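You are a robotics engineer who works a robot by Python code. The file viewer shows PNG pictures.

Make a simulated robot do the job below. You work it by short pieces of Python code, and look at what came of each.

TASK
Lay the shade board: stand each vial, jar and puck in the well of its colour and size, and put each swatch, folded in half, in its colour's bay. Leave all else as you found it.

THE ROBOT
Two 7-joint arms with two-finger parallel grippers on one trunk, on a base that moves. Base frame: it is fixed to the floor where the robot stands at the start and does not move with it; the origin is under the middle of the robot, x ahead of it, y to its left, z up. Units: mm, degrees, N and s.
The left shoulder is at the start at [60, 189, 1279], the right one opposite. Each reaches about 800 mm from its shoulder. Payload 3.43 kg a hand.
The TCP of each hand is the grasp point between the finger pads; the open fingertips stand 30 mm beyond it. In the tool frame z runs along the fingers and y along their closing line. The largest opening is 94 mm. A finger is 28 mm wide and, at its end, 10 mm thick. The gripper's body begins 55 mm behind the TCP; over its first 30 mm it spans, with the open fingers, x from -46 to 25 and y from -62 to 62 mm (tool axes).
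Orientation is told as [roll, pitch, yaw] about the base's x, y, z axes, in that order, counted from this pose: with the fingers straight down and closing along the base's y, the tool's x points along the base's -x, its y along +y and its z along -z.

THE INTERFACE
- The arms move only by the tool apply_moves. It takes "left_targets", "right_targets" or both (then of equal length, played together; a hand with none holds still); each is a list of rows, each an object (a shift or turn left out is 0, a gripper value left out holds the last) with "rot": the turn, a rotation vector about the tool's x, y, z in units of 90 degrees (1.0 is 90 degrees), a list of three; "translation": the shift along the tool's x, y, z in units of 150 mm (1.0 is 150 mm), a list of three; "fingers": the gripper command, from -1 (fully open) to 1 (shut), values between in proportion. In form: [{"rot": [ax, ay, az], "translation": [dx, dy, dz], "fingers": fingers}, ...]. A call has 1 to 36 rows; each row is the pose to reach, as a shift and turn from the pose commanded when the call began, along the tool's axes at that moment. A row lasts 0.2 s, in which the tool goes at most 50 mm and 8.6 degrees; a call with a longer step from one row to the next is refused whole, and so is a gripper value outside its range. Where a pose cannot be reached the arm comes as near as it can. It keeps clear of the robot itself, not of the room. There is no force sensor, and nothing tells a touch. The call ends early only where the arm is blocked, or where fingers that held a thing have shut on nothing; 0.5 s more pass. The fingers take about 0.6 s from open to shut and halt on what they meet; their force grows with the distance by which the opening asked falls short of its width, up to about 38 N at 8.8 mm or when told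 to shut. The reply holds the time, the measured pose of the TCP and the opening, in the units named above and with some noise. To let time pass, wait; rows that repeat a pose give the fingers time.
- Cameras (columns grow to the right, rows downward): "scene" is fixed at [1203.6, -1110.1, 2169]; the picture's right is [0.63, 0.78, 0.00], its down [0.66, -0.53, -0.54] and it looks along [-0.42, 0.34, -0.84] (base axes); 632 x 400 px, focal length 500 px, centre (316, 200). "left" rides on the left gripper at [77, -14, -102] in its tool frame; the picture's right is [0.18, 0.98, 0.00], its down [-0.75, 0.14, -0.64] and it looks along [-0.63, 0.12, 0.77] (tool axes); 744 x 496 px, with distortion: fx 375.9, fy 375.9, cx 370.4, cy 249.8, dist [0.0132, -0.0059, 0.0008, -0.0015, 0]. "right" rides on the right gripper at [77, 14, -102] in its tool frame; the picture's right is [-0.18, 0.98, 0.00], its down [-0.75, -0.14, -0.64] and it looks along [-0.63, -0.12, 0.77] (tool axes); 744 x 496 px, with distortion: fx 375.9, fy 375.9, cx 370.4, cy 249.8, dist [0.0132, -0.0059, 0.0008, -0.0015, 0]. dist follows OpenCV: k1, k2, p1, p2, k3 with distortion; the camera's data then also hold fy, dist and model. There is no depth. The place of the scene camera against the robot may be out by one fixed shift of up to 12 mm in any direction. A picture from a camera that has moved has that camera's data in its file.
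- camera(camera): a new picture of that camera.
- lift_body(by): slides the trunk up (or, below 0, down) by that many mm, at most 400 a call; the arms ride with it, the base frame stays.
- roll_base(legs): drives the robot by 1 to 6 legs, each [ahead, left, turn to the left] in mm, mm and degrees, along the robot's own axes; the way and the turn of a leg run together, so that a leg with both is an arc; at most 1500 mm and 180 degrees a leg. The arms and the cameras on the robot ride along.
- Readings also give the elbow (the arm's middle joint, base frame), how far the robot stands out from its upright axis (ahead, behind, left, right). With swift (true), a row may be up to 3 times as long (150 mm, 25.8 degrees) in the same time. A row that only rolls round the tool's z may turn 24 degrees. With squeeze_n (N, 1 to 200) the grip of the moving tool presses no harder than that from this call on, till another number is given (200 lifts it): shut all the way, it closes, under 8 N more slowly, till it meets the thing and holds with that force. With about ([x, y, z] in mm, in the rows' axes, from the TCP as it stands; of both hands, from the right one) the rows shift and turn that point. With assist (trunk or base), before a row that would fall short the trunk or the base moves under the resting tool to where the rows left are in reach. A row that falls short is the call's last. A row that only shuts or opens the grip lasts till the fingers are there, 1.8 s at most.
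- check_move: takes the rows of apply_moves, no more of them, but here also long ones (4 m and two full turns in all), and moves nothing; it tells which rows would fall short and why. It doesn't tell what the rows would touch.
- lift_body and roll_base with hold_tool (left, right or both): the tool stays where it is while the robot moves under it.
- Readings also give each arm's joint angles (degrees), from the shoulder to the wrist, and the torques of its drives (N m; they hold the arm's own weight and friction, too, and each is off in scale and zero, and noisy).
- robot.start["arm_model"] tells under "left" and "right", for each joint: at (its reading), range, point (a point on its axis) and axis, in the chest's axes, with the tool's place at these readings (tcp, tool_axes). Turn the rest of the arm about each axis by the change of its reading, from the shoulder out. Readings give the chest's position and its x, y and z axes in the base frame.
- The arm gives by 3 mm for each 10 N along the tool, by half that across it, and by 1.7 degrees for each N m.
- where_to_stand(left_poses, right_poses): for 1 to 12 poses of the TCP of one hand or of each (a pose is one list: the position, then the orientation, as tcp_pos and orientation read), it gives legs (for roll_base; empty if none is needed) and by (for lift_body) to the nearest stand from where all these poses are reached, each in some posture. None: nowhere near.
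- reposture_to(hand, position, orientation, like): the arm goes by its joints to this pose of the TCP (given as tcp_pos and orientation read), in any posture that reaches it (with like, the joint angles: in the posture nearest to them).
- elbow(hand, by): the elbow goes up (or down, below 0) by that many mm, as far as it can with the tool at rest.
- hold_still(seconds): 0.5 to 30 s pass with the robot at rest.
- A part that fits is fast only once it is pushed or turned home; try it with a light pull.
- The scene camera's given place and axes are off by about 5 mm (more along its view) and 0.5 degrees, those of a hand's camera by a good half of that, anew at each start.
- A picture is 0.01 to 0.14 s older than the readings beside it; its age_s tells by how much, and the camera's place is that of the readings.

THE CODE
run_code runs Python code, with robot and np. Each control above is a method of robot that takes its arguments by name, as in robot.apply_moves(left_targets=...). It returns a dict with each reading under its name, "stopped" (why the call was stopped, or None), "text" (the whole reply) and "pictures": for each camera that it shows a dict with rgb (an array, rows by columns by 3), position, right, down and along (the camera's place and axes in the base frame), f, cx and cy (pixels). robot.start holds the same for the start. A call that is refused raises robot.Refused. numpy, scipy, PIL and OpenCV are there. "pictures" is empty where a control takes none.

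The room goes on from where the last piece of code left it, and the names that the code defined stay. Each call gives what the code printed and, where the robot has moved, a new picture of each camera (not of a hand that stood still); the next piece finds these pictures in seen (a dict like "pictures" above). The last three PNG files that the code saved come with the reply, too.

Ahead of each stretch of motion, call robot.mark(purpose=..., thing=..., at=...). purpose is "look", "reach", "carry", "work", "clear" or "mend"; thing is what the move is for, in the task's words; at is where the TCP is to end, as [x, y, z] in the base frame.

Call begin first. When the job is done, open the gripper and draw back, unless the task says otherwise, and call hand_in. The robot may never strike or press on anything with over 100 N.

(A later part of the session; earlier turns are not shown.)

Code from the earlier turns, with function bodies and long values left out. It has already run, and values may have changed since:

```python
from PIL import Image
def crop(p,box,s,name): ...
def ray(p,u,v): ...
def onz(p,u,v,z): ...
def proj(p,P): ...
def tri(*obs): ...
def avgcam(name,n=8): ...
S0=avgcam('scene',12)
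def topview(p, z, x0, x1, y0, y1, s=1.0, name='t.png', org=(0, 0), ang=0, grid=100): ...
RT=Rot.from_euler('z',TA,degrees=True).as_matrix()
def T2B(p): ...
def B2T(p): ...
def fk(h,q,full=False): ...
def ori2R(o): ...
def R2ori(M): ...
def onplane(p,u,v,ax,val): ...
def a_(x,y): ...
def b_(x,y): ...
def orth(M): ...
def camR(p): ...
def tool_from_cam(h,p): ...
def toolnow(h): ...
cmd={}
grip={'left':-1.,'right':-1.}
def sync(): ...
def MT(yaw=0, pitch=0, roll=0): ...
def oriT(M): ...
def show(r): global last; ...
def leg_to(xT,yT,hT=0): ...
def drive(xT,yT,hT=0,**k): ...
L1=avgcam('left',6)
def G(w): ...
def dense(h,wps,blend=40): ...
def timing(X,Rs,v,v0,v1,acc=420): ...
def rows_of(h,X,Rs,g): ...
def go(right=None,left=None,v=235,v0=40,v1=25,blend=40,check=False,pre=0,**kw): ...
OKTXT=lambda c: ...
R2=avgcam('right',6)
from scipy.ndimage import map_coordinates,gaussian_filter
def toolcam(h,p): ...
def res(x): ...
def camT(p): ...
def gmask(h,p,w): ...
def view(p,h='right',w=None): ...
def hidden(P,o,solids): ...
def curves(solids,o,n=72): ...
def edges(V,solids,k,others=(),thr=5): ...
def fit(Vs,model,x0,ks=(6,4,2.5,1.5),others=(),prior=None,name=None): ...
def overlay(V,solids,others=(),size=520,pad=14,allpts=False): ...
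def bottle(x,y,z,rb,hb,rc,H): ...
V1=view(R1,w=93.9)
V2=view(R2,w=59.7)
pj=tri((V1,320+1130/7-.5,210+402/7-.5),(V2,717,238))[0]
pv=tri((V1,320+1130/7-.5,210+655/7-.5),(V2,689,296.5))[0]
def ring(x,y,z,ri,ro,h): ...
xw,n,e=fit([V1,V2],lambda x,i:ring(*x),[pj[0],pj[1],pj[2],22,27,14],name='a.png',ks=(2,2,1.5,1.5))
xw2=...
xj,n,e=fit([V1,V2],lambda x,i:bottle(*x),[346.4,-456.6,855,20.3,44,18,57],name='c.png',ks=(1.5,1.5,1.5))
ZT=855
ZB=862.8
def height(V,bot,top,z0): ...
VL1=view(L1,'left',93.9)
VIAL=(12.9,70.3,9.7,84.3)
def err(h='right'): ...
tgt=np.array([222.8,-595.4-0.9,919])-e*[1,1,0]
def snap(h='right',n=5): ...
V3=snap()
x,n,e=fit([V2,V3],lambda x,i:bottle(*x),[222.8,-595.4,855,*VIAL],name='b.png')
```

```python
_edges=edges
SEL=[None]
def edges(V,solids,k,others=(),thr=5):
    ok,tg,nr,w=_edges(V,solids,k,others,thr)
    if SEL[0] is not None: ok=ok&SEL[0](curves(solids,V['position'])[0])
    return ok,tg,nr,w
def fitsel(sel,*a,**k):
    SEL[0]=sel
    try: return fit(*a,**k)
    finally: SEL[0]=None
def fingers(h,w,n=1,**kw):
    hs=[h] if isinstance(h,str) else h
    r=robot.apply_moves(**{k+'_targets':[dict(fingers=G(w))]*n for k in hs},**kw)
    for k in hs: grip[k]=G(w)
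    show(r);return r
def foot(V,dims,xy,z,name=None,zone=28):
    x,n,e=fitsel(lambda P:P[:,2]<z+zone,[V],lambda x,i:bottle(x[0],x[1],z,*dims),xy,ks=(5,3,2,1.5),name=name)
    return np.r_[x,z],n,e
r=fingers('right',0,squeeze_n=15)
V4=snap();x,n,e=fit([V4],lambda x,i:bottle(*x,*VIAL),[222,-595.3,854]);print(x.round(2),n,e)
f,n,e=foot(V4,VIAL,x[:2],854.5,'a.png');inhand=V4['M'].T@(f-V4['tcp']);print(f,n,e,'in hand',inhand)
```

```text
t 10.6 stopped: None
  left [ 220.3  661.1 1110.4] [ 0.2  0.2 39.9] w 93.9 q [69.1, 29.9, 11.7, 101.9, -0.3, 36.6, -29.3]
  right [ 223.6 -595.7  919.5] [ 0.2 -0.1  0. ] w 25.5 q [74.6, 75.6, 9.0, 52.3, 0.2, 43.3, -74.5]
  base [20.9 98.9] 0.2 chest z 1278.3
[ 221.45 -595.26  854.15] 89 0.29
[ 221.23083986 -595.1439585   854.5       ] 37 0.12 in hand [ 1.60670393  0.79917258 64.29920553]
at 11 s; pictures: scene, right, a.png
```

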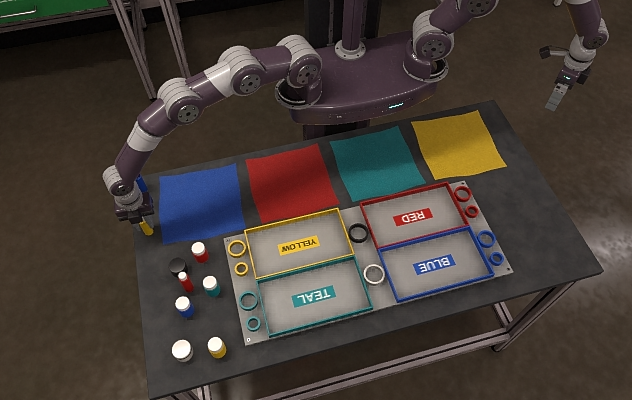

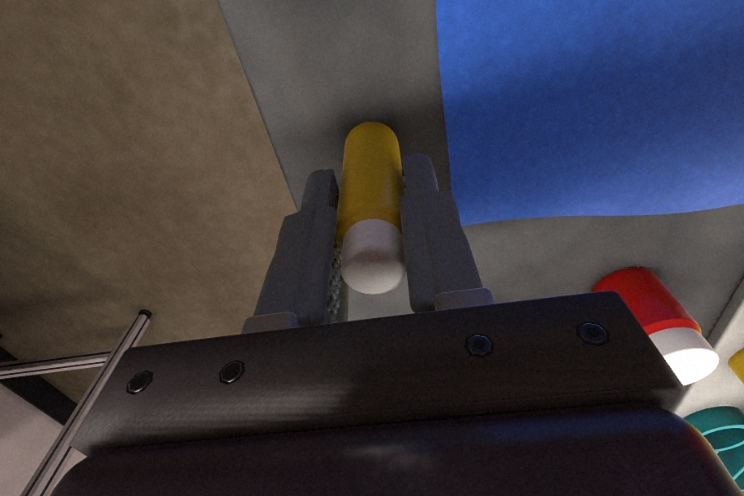

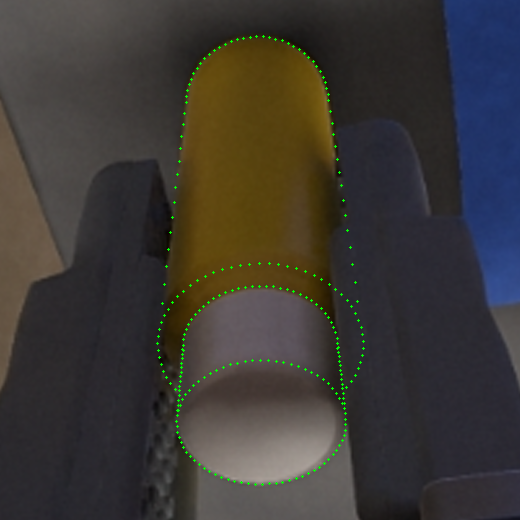

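```python
ZR=878.6
here=lambda h='right':B2T(cmd[h][0])
W=np.array([426.5,-352.1]);hov=np.r_[W+[1.0,-0.8],ZR+18+64.3]
robot.mark(purpose='carry',thing='yellow vial',at=T2B(hov-[0,0,34]).round().tolist())
p=here()
r=go(right=[((p[0],p[1],1010),),((hov[0],hov[1],1010),),(hov,)],blend=45)
V5=snap()
fh=V5['tcp']+V5['M']@inhand
f,n,e=foot(V5,VIAL,fh[:2],fh[2],'a.png');print('foot',f.round(2),n,e,'pred',fh.round(2))
x,n,e=fit([V5],lambda x,i:ring(*x,13.7,18.5,16),[*W,ZR],others=bottle(*f,*VIAL),name='b.png');print('well',x.round(2),n,e)
x,n,e=fit([V5],lambda x,i:ring(*x,20.4,25.4,16),[359.1,-352.7,ZR],others=bottle(*f,*VIAL),name='c.png');print('jarwell',x.round(2),n,e)
```

```text
t 14.1 stopped: None
  left [ 221.3  662.  1109.7] [ 0.1  0.2 39.9] w 93.9 q [69.1, 29.9, 11.7, 101.9, -0.3, 36.6, -29.3]
  right [ 428.3 -352.3  961.9] [-0.2  0.   0.2] w 25.1 q [37.4, 49.8, 23.1, 80.7, -0.2, 26.2, -37.2]
  base [20.9 98.9] 0.2 chest z 1278.3
foot [ 426.27 -352.05  896.97] 36 0.2 pred [ 426.31 -352.15  896.97]
well [ 436.63 -352.53  846.01] 96 0.36
jarwell [ 356.33 -349.92  896.14] 24 0.55
at 14 s; pictures: scene, right, a.png, b.png, c.png
```

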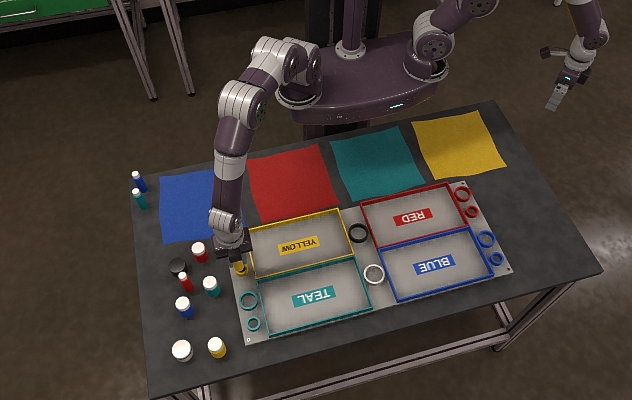

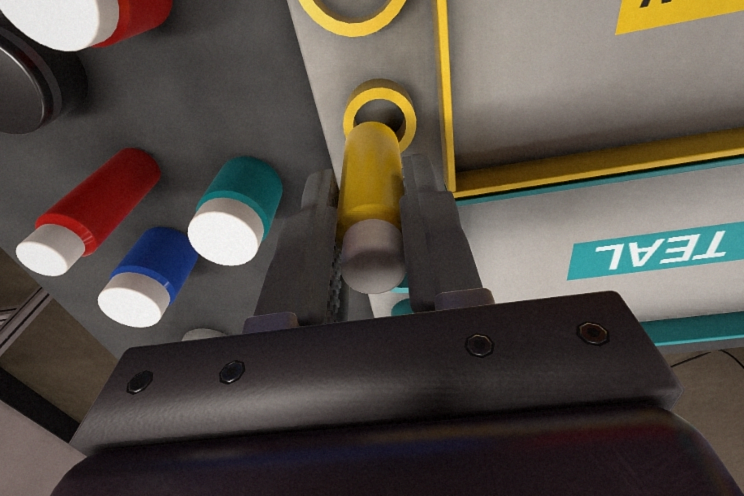

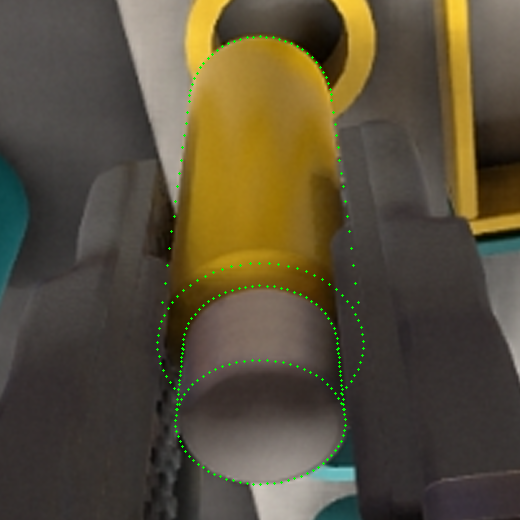

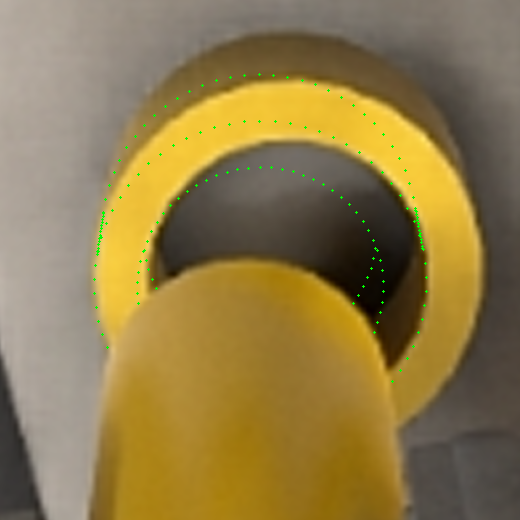

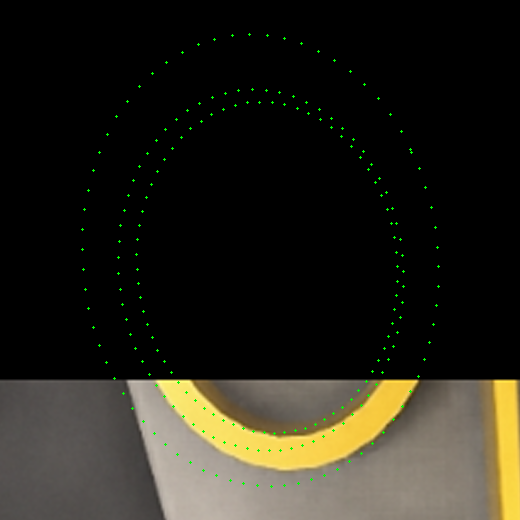

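```python
def gradimg(V):
    if 'gx' not in V:
        f=gaussian_filter(V['rgb'].astype(float),(0.9,0.9,0));V['gy'],V['gx']=np.gradient(f,axis=(0,1))
    return V['gx'],V['gy']
def coarse(V,make,xy,others=(),R=9,st=0.5):
    gx,gy=gradimg(V);sol=make(*xy);P,Tn=curves(sol,V['position']);uv=proj(V,P);H,W=V['mask'].shape
    ok=(uv[:,0]>3)&(uv[:,0]<W-4)&(uv[:,1]>3)&(uv[:,1]<H-4)
    ok&=V['mask'][np.clip(uv[:,1],0,H-1).astype(int),np.clip(uv[:,0],0,W-1).astype(int)]==0
    ok&=~hidden(P,V['position'],list(sol)+list(others));P=P[ok];Tn=Tn[ok]
    t=proj(V,P+.05*Tn)-proj(V,P);t/=np.linalg.norm(t,axis=1)[:,None];nr=np.stack([-t[:,1],t[:,0]],1)
    d=np.arange(-R,R+.01,st);D=np.stack(np.meshgrid(d,d,[0]),-1).reshape(-1,3)
    uv=proj(V,P[None]+D[:,None]);g=0
    for c in range(3):
        a=map_coordinates(gx[...,c],[uv[...,1],uv[...,0]],order=1);b=map_coordinates(gy[...,c],[uv[...,1],uv[...,0]],order=1);g=g+(a*nr[:,0]+b*nr[:,1])**2
    sc=np.minimum(np.sqrt(g),25).mean(1);return np.array(xy)+D[np.argmax(sc),:2]
def well(V,xy,dims,others=(),name=None,z=None,zs=3):
    z=ZR if z is None else z
    c=coarse(V,lambda x,y:ring(x,y,z,*dims),xy,others)
    x,n,e=fit([V],lambda x,i:ring(*x,*dims),[*c,z],ks=(2.5,2,1.5,1.5),others=others,name=name,prior=lambda x:[(x[2]-z)/zs])
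    return x,n,e
oth=bottle(*f,*VIAL)
x,n,e=well(V5,W,(13.8,18.4,16),oth,'a.png');print('well',x.round(2),n,e)
for z in(876,878.6,881):
    y,n,e=fit([V5],lambda x,i:ring(x[0],x[1],z,*x[2:]),[*(x[:2]+(z-x[2])*np.array([-.42,0])),13.8,18.4,16],ks=(2,1.5,1.5),others=oth,name='b.png');print(z,y.round(2),n,e)
```

```text
well [ 424.43 -347.77  875.93] 164 0.33
876 [ 424.38 -347.77   13.41   18.49   15.32] 163 0.09
878.6 [ 423.36 -347.64   13.22   18.23   15.11] 163 0.09
881 [ 422.42 -347.52   13.05   17.99   14.91] 163 0.09
at 14 s; pictures: a.png, b.png
```

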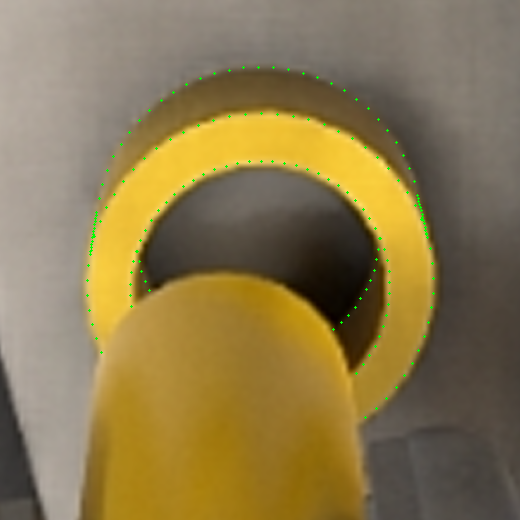

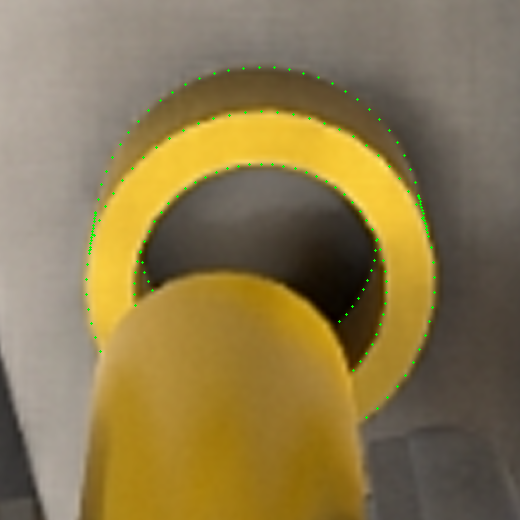

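```python
def thing(V,xy,dims,others=(),name=None,z=None,zs=5,R=9):
    z=ZT if z is None else z
    c=coarse(V,lambda x,y:bottle(x,y,z,*dims),xy,others,R=R)
    return fit([V],lambda x,i:bottle(*x,*dims),[*c,z],ks=(3,2,1.5,1.5),others=others,name=name,prior=lambda x:[(x[2]-z)/zs])
x,n,e=thing(V5,(433,-502),VIAL,name='a.png');print('red vial',x.round(2),n,e)
y,n,e=fit([V5],lambda v,i:bottle(v[0],v[1],x[2],*v[2:]),[*x[:2],*VIAL],ks=(1.5,1.5));print(y.round(2),n,e)
JAR=(19.8,44,17.9,57.5)
x,n,e=thing(V5,(458,-439),JAR,name='b.png');print('teal jar',x.round(2),n,e)
y,n,e=fit([V5],lambda v,i:bottle(v[0],v[1],x[2],*v[2:]),[*x[:2],*JAR],ks=(2,1.5,1.5),name='b.png');print(y.round(2),n,e)
crop(V5,(170,140,300,280),7,'c.png')
```

```text
red vial [ 430.7  -496.2   857.01] 186 0.31
[ 430.44 -495.59   12.33   70.21    9.64   84.77] 189 0.31
teal jar [ 457.52 -436.97  850.61] 143 0.15
[ 457.29 -436.81   19.71   44.56   17.86   57.76] 142 0.12
at 14 s; pictures: a.png, b.png, c.png
```

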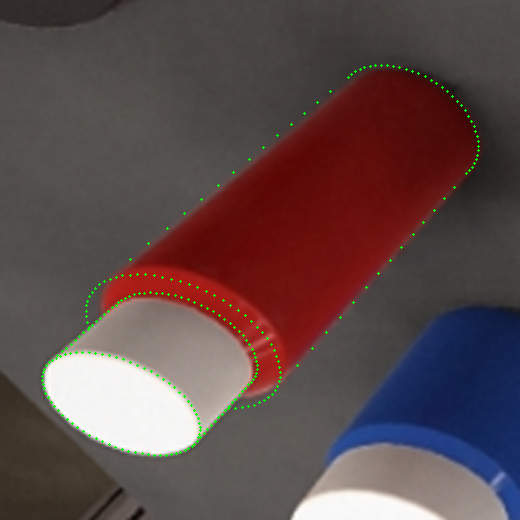

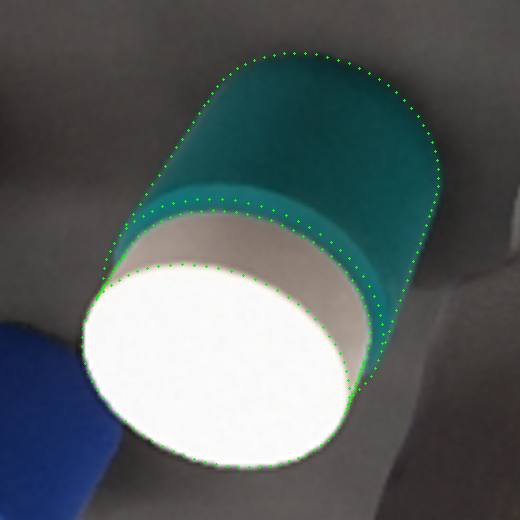

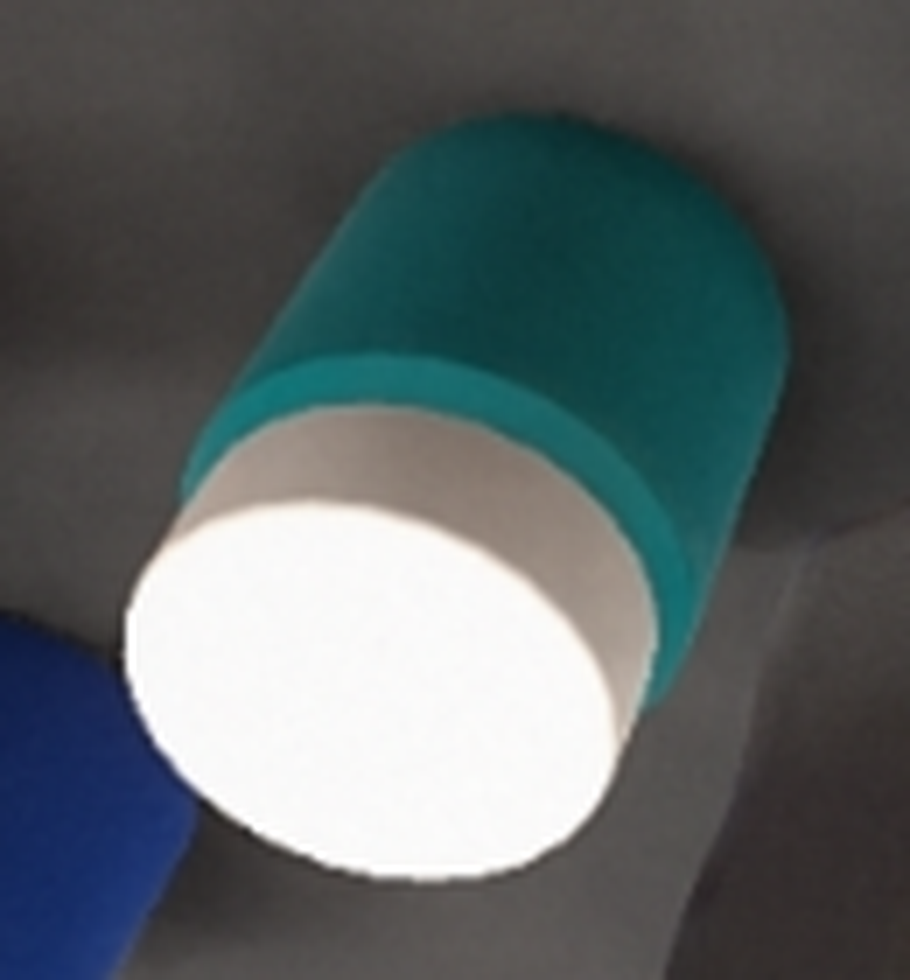

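```python
VS=view(S0,None)
WS0={'yellow jar':(343,-355),'yellow vial':(411,-355),'teal jar':(512,-355),'teal vial':(580,-355),'red jar':(343,361),'red vial':(411,361),'blue jar':(512,361),'blue vial':(580,361),'black puck':(391,2),'white puck':(529,2)}
RD={'vial':(13.5,18.5,15.7),'jar':(20.4,25.4,15.7),'puck':(25,30,12)}
WS={};ims=[]
for k,xy in WS0.items():
    d=RD[k.split()[1]];z=866+d[2]
    c=coarse(VS,lambda x,y:ring(x,y,z,*d),xy,R=8)
    x,n,e=fitsel(lambda P:P[:,2]>z-.01,[VS],lambda x,i:ring(x[0],x[1],z,*d),c,ks=(1,1,1));WS[k]=x;print(k,c,x.round(2),n,e)
    ims.append(overlay(VS,ring(*x,z,*d),size=260,pad=4))
Image.fromarray(np.vstack([np.hstack(ims[:5]),np.hstack(ims[5:])])).save('a.png')
for c in('yellow','teal','red','blue'): print(c,np.linalg.norm(WS[c+' jar']-WS[c+' vial']).round(2))
# both yellow rings in V5, jointly
def m(x,i): return ring(x[0],x[1],876,x[2],x[3],x[4])+ring(x[5],x[6],876,x[2]+6.85,x[3]+6.85,x[4])
x,n,e=fit([V5],m,[424.4,-347.8,13.4,18.5,15.4,357.5,-348.5],ks=(3,2,1.5,1.5),others=oth,name='b.png');print(x.round(2),n,e,np.linalg.norm(x[:2]-x[5:]))
```

```text
yellow jar [ 344.5 -354.5] [ 345.17 -354.02] 139 0.19
yellow vial [ 410.5 -354.5] [ 411.85 -353.69] 144 0.18
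teal jar [ 512. -354.] [ 509.58 -353.56] 105 0.09
teal vial [ 577. -353.] [ 576.3 -353.6] 130 0.14
red jar [342.5 357.5] [344.08 356.55] 131 0.38
red vial [410. 357.] [410.65 356.6 ] 142 0.36
blue jar [508.  356.5] [508.09 356.53] 126 0.27
blue vial [574.5 356.5] [575.25 356.22] 142 0.28
black puck [384.5  -2. ] [384.48  -1.02] 104 0.47
white puck [525.5   2.5] [527.02   2.43] 144 0.24
yellow 66.69
teal 66.72
red 66.57
blue 67.15
[ 424.38 -347.77   13.4    18.49   15.24  358.06 -347.9 ] 222 0.1 66.32113610561048
at 14 s; pictures: a.png, b.png
```

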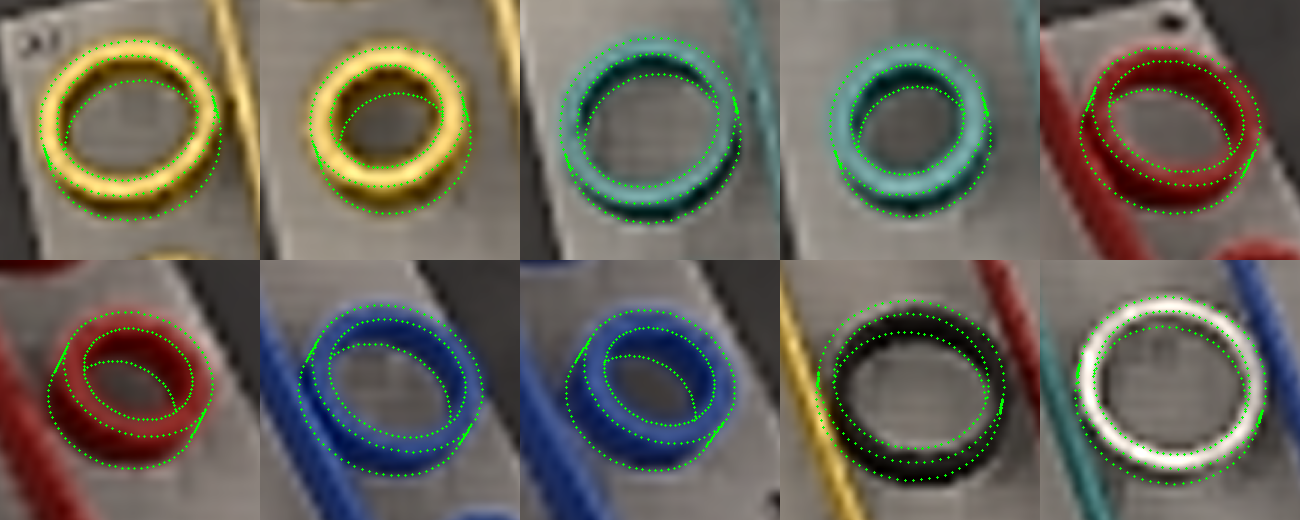

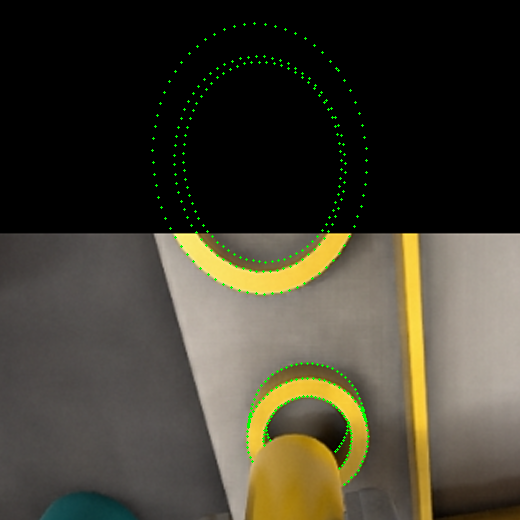

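```python
ZR=875.5;VW=(13.45,18.55,15.4)
d=np.array([424.6,-347.8,878.5])-f;p=here()
r=go(right=[(p+d*[1,1,.5],),(p+d,)],v=60,v0=30,v1=20,blend=5)
V6=snap(n=8)
fh=V6['tcp']+V6['M']@inhand
f,n,e=foot(V6,VIAL,fh[:2],fh[2]);print('foot',f.round(2),n,e,'pred',fh.round(2))
x,n,e=well(V6,(424.6,-347.8),VW,bottle(*f,*VIAL),'a.png',zs=1);print('well',x.round(2),n,e)
crop(V6,(320,90,430,180),10,'b.png')
```

```text
t 15.0 stopped: None
  left [ 220.3  662.6 1109.5] [ 0.1  0.2 39.9] w 93.9 q [69.1, 29.9, 11.7, 101.9, -0.3, 36.6, -29.3]
  right [ 427.4 -348.1  945.5] [-0.4 -0.2  0.2] w 25.1 q [37.0, 51.9, 23.9, 79.8, -0.3, 24.1, -36.7]
  base [20.9 98.9] 0.2 chest z 1278.4
foot [ 425.22 -348.11  880.48] 36 0.16 pred [ 425.36 -348.2   880.48]
well [ 424.4  -347.9   874.72] 143 0.12
at 15 s; pictures: scene, right, a.png, b.png
```

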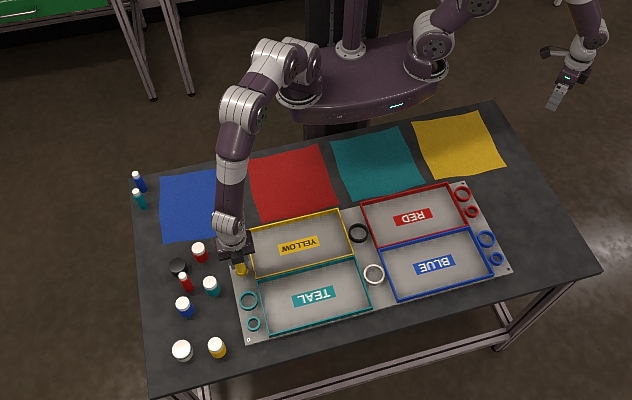

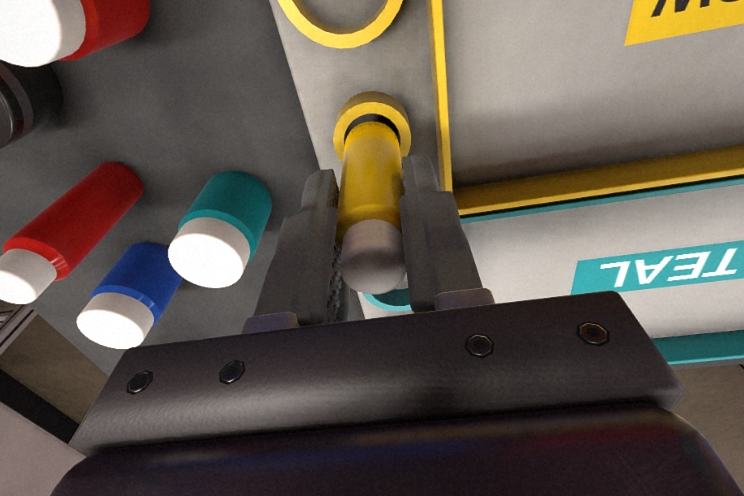

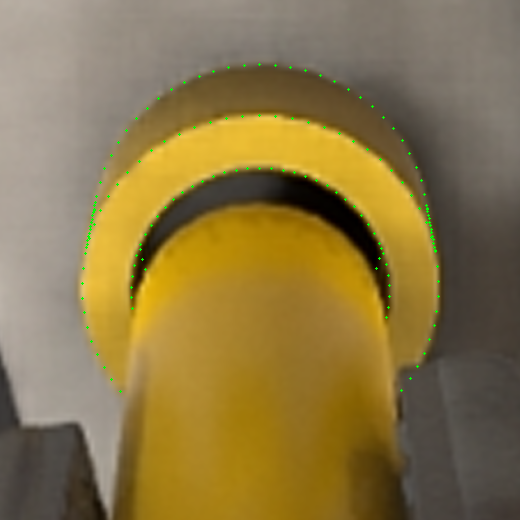

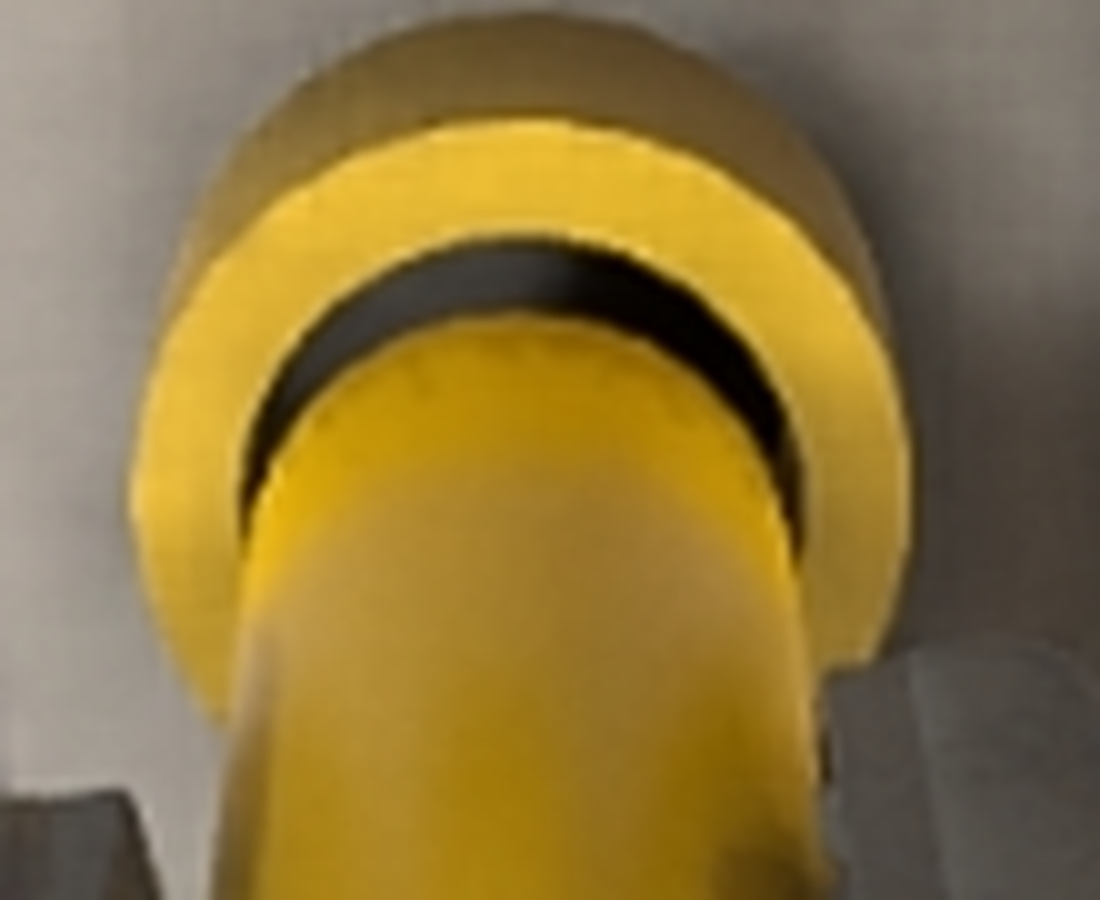

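```python
d=np.array([424.4,-347.9,871.0])-f;p=here()
r=go(right=[(p+d*[1,1,.25],),(p+d,)],v=20,v0=20,v1=15,blend=1)
V7=snap(n=8);print(r['right_joint torques'],err())
fh=V7['tcp']+V7['M']@inhand;print('pred',fh.round(2))
x,n,e=well(V7,(424.4,-347.9),VW,bottle(fh[0],fh[1],875,*VIAL),'a.png',zs=1);print('well',x.round(2),n,e)
x,n,e=fitsel(lambda P:P[:,2]>fh[2]+60,[V7],lambda x,i:bottle(*x,*VIAL),fh,ks=(3,2,1.5),name='c.png');print('top fit',x.round(2),n,e)
crop(V7,(320,90,430,180),10,'b.png')
```

```text
t 16.0 stopped: None
  left [ 218.9  663.3 1109.1] [ 0.   0.2 39.9] w 93.9 q [69.1, 29.9, 11.7, 101.9, -0.3, 36.6, -29.3]
  right [ 425.3 -347.6  942. ] [-0.6 -0.2  0.2] w 25.5 q [37.0, 52.4, 24.1, 79.5, -0.9, 23.6, -36.1]
  base [20.9 98.9] 0.2 chest z 1278.4
[-0.53, -8.32, -4.2, -1.57, 0.39, -0.52, -0.06] [-0.37794766  0.32241008  8.47633199]
pred [ 423.16 -348.02  877.12]
well [ 424.44 -347.82  874.75] 110 0.12
top fit [ 422.65 -347.18  878.73] 63 0.14
at 16 s; pictures: scene, right, a.png, c.png, b.png
```

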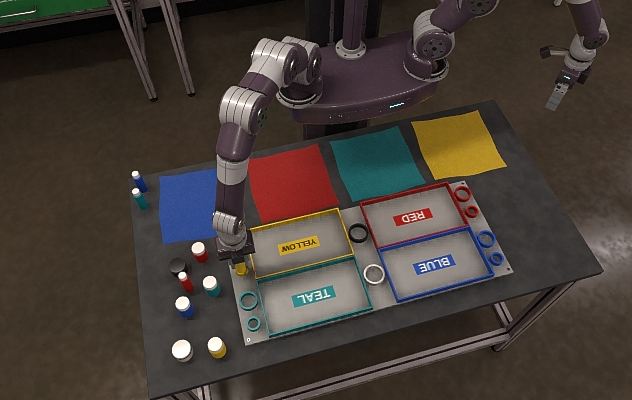

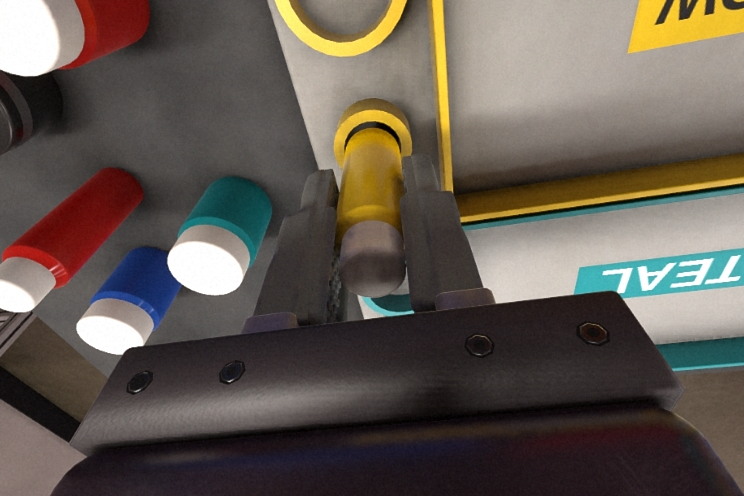

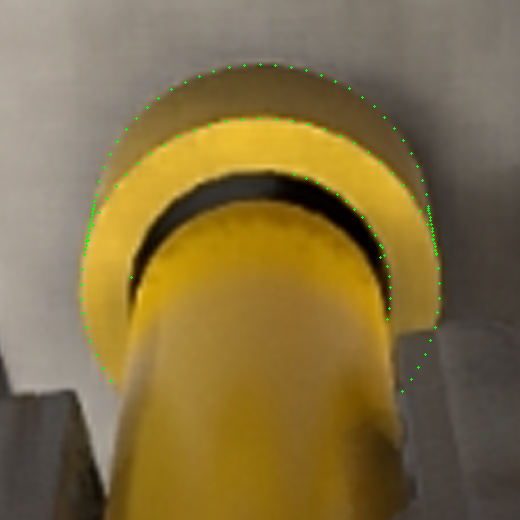

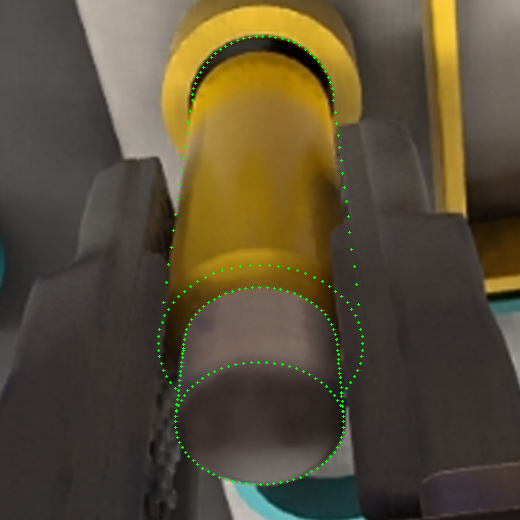

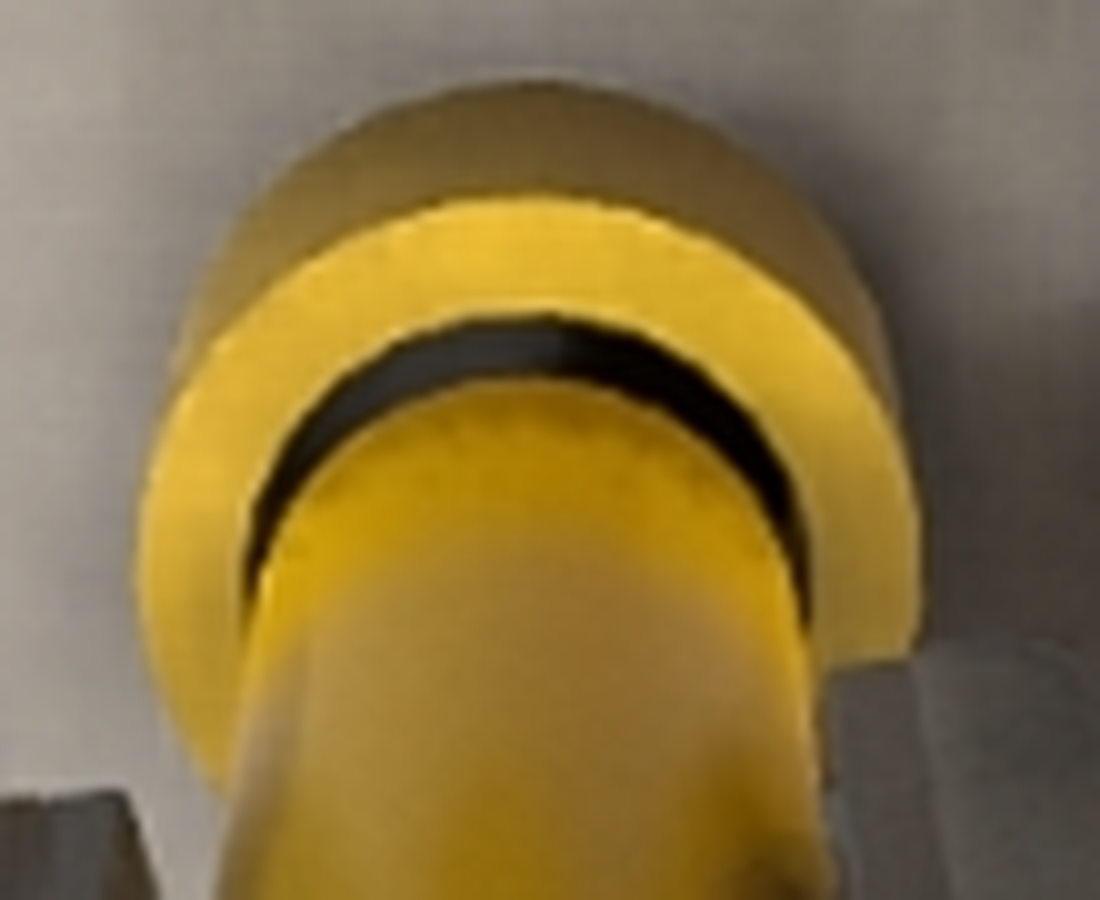

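```python
for V in(V6,V7):
    z=874.75
    x,n,e=fitsel(lambda P:P[:,2]<z+.01,[V],lambda x,i:[(x[0],x[1],z,z+70,-1,x[2])],[427,-348,12.9],ks=(2.5,2,1.5,1.5),name='a.png');print('arc only',x.round(2),n,e)
    x,n,e=fitsel(lambda P:P[:,2]<z+30,[V],lambda x,i:[(x[0],x[1],z,z+70,-1,x[2])],[427,-348,12.9],ks=(2.5,2,1.5,1.5),name='b.png');print('arc+sides',x.round(2),n,e)
for V in(V3,V4,V5):
    z=V['tcp'][2]-64.3
    x,n,e=fitsel(lambda P:P[:,2]<z+.01,[V],lambda x,i:[(x[0],x[1],z,z+70,-1,x[2])],[V['tcp'][0]-1.5,V['tcp'][1]+.8,12.9],ks=(2.5,2,1.5,1.5));print('arc only',x.round(2),n,e)
crop(V3,(335,110,415,190),12,'c.png')
```

```text
code13:43: RuntimeWarning: invalid value encountered in arccos
  b=np.arctan2(o[1]-y,o[0]-x);c=np.arccos(min(1,ro/np.hypot(o[1]-y,o[0]-x)));f=np.linspace(.1,.9,14)
arc only [ 427.45 -348.63   13.03] 33 0.09
arc+sides [ 427.47 -348.64   13.05] 37 0.09
arc only [ 426.94 -348.4    12.97] 30 0.06
arc+sides [ 426.99 -348.41   13.02] 34 0.06
arc only [ 221.11 -595.02   12.64] 35 0.04
arc only [ 220.94 -595.19   12.68] 33 0.05
arc only [ 425.9  -352.09   12.61] 32 0.08
at 16 s; pictures: a.png, b.png, c.png
```

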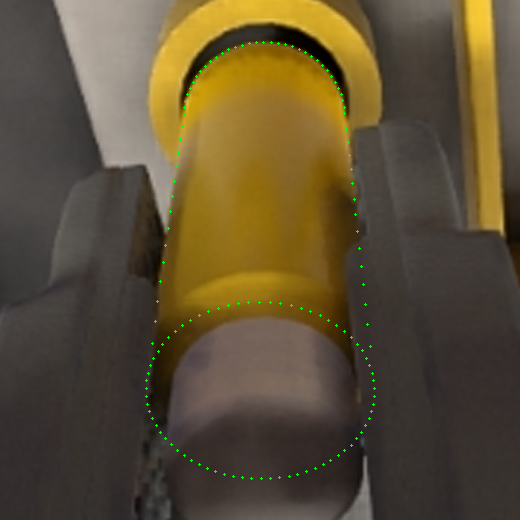

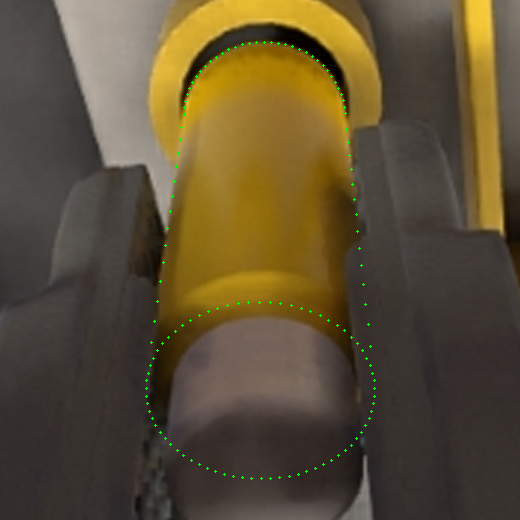

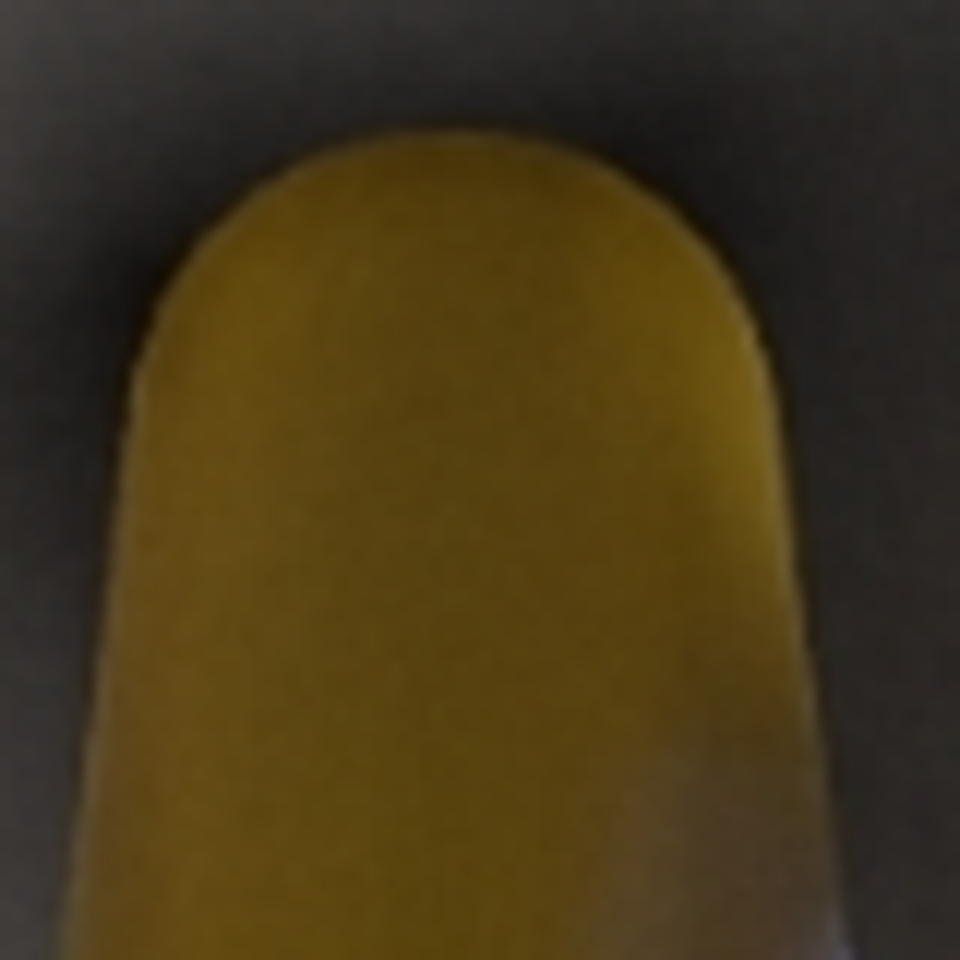

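```python
VIAL=(13.0,72.3,10.0,86.8);ZT=850.5;ZR=874.8
p=here()
robot.mark(purpose='mend',thing='yellow vial',at=T2B(p+[-2,0.5,-7]).round().tolist())
r=go(right=[(p+[0,0,10],),(p+[-1.8,0.5,13],)],v=40,v0=25,v1=15,blend=1)
V8=snap(n=8);print(err(),V8['tcp'])
def foot3(V,R,x0,name=None,zone=30,zs=None):
    x=np.array(x0,float)
    x,n,e=fitsel(lambda P:P[:,2]<P[:,2].min()+zone,[V],lambda x,i:[(x[0],x[1],x[2],x[2]+70,-1,R)],x,ks=(4,2.5,1.5,1.5),name=name,prior=(lambda x:[(x[2]-x0[2])/zs]) if zs else None)
    return x,n,e
f,n,e=foot3(V8,13.0,V8['tcp']+[0,0.8,-68],'a.png',zs=3);print('foot',f.round(2),n,e,'in hand',(V8['M'].T@(f-V8['tcp'])).round(2))
x,n,e=well(V8,(424.4,-347.9),VW,bottle(*f,*VIAL),zs=1);print('well',x.round(2),n,e)
crop(V8,(320,90,430,180),10,'b.png')
```

```text
t 16.9 stopped: None
  left [ 220.7  662.5 1109.9] [ 0.1  0.2 39.9] w 93.9 q [69.1, 29.9, 11.7, 101.9, -0.3, 36.7, -29.2]
  right [ 424.2 -346.6  947. ] [-0.2  0.   0.2] w 25.5 q [37.1, 51.0, 24.2, 80.6, -0.3, 24.0, -36.8]
  base [21.  98.9] 0.2 chest z 1278.2
[0.64183959 0.93410667 0.529295  ] [ 423.8484489  -347.00608507  946.48248198]
foot [ 430.37 -348.48  858.8 ] 34 0.25 in hand [-6.59 -1.19 87.68]
well [ 424.65 -347.85  875.04] 139 0.11
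at 17 s; pictures: scene, right, a.png, b.png
```

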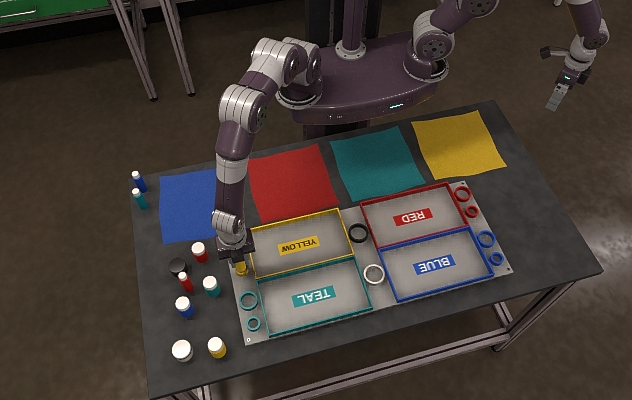

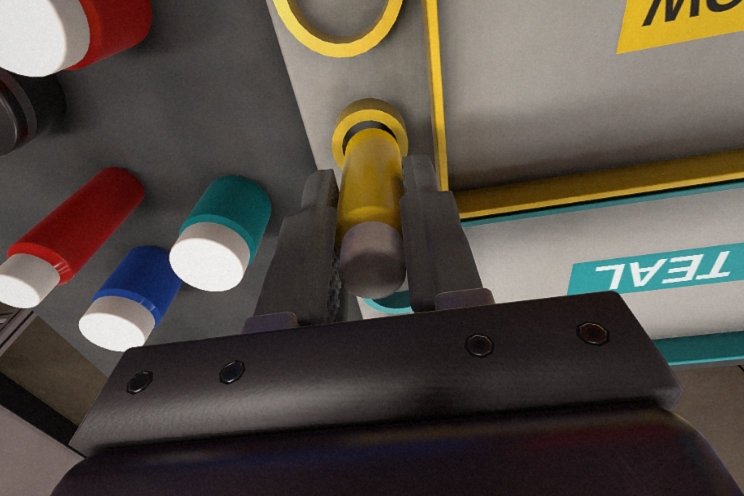

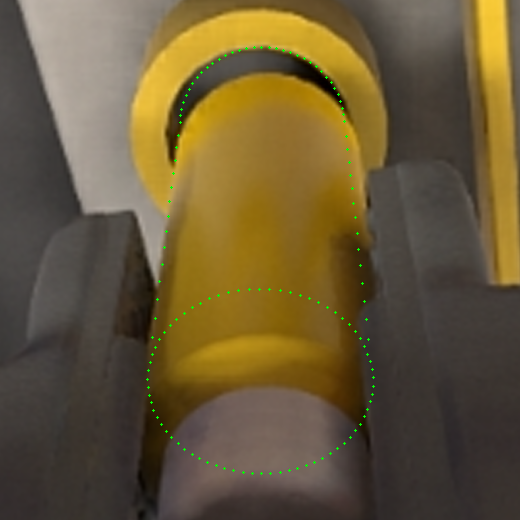

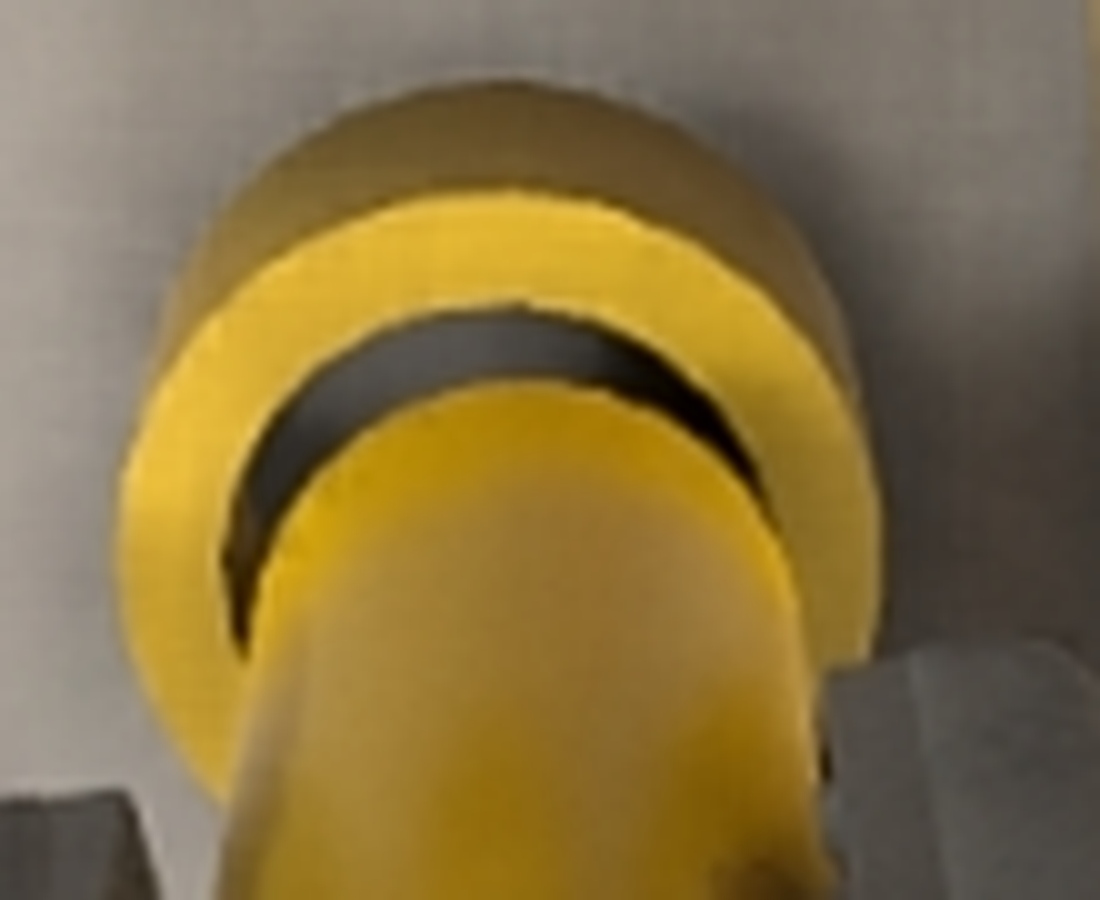

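```python
inhand=V7['M'].T@(np.array([426.97,-348.4,874.75])-V7['tcp']);print(inhand)
def foot3(V,R,x0,name=None,zone=30,zs=None,ks=(2,1.5,1.5)):
    return fitsel(lambda P:P[:,2]<P[:,2].min()+zone,[V],lambda x,i:[(x[0],x[1],x[2],x[2]+70,-1,R)],x0,ks=ks,name=name,prior=(lambda x:[(x[2]-x0[2])/zs]) if zs else None)
fh=V8['tcp']+V8['M']@inhand
f,n,e=foot3(V8,13.0,fh,'a.png',zs=1);print('foot',f.round(2),n,e,'pred',fh.round(2))
```

```text
[-2.19652086  0.43879759 66.68360004]
foot [ 426.19 -346.86  879.77] 36 0.09 pred [ 425.99 -346.79  879.8 ]
at 17 s; pictures: a.png
```

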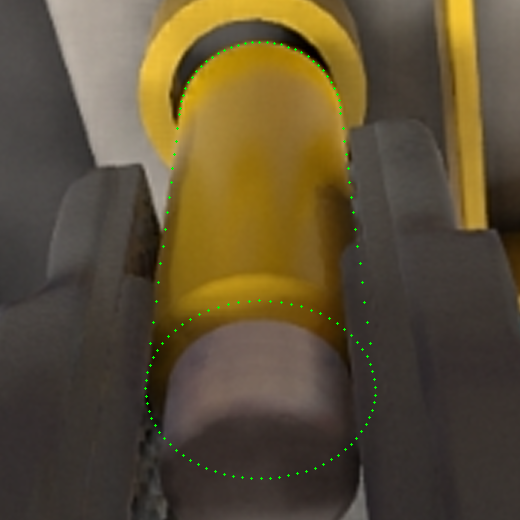

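```python
d=np.array([424.6,-347.85,876.3])-f;p=here()
r=go(right=[(p+d,)],v=20,v0=20,v1=15)
V9=snap(n=8);print(err(),V9['tcp'])
fh=V9['tcp']+V9['M']@(V8['M'].T@(f-V8['tcp']))
f,n,e=foot3(V9,13.0,fh,zs=1,ks=(1,1));print('foot',f.round(2),n,e,'pred',fh.round(2))
x,n,e=well(V9,(424.4,-347.9),VW,bottle(*f,*VIAL),zs=1);print('well',x.round(2),n,e)
crop(V9,(320,90,430,180),10,'b.png')
```

```text
t 17.4 stopped: None
  left [ 220.9  661.9 1110. ] [ 0.1  0.2 39.9] w 93.9 q [69.1, 29.9, 11.7, 101.9, -0.3, 36.7, -29.3]
  right [ 422.8 -347.9  943.4] [-0.2  0.   0.2] w 25.5 q [37.3, 51.5, 24.4, 80.4, -0.3, 23.6, -37.0]
  base [20.9 98.9] 0.2 chest z 1278.3
[ 0.76197654  0.33487298 -0.05579364] [ 422.37516186 -348.5946904   942.42275011]
foot [ 424.75 -348.39  875.69] 36 0.1 pred [ 424.67 -348.45  875.71]
well [ 424.38 -348.05  874.7 ] 123 0.1
at 17 s; pictures: scene, right, b.png
```

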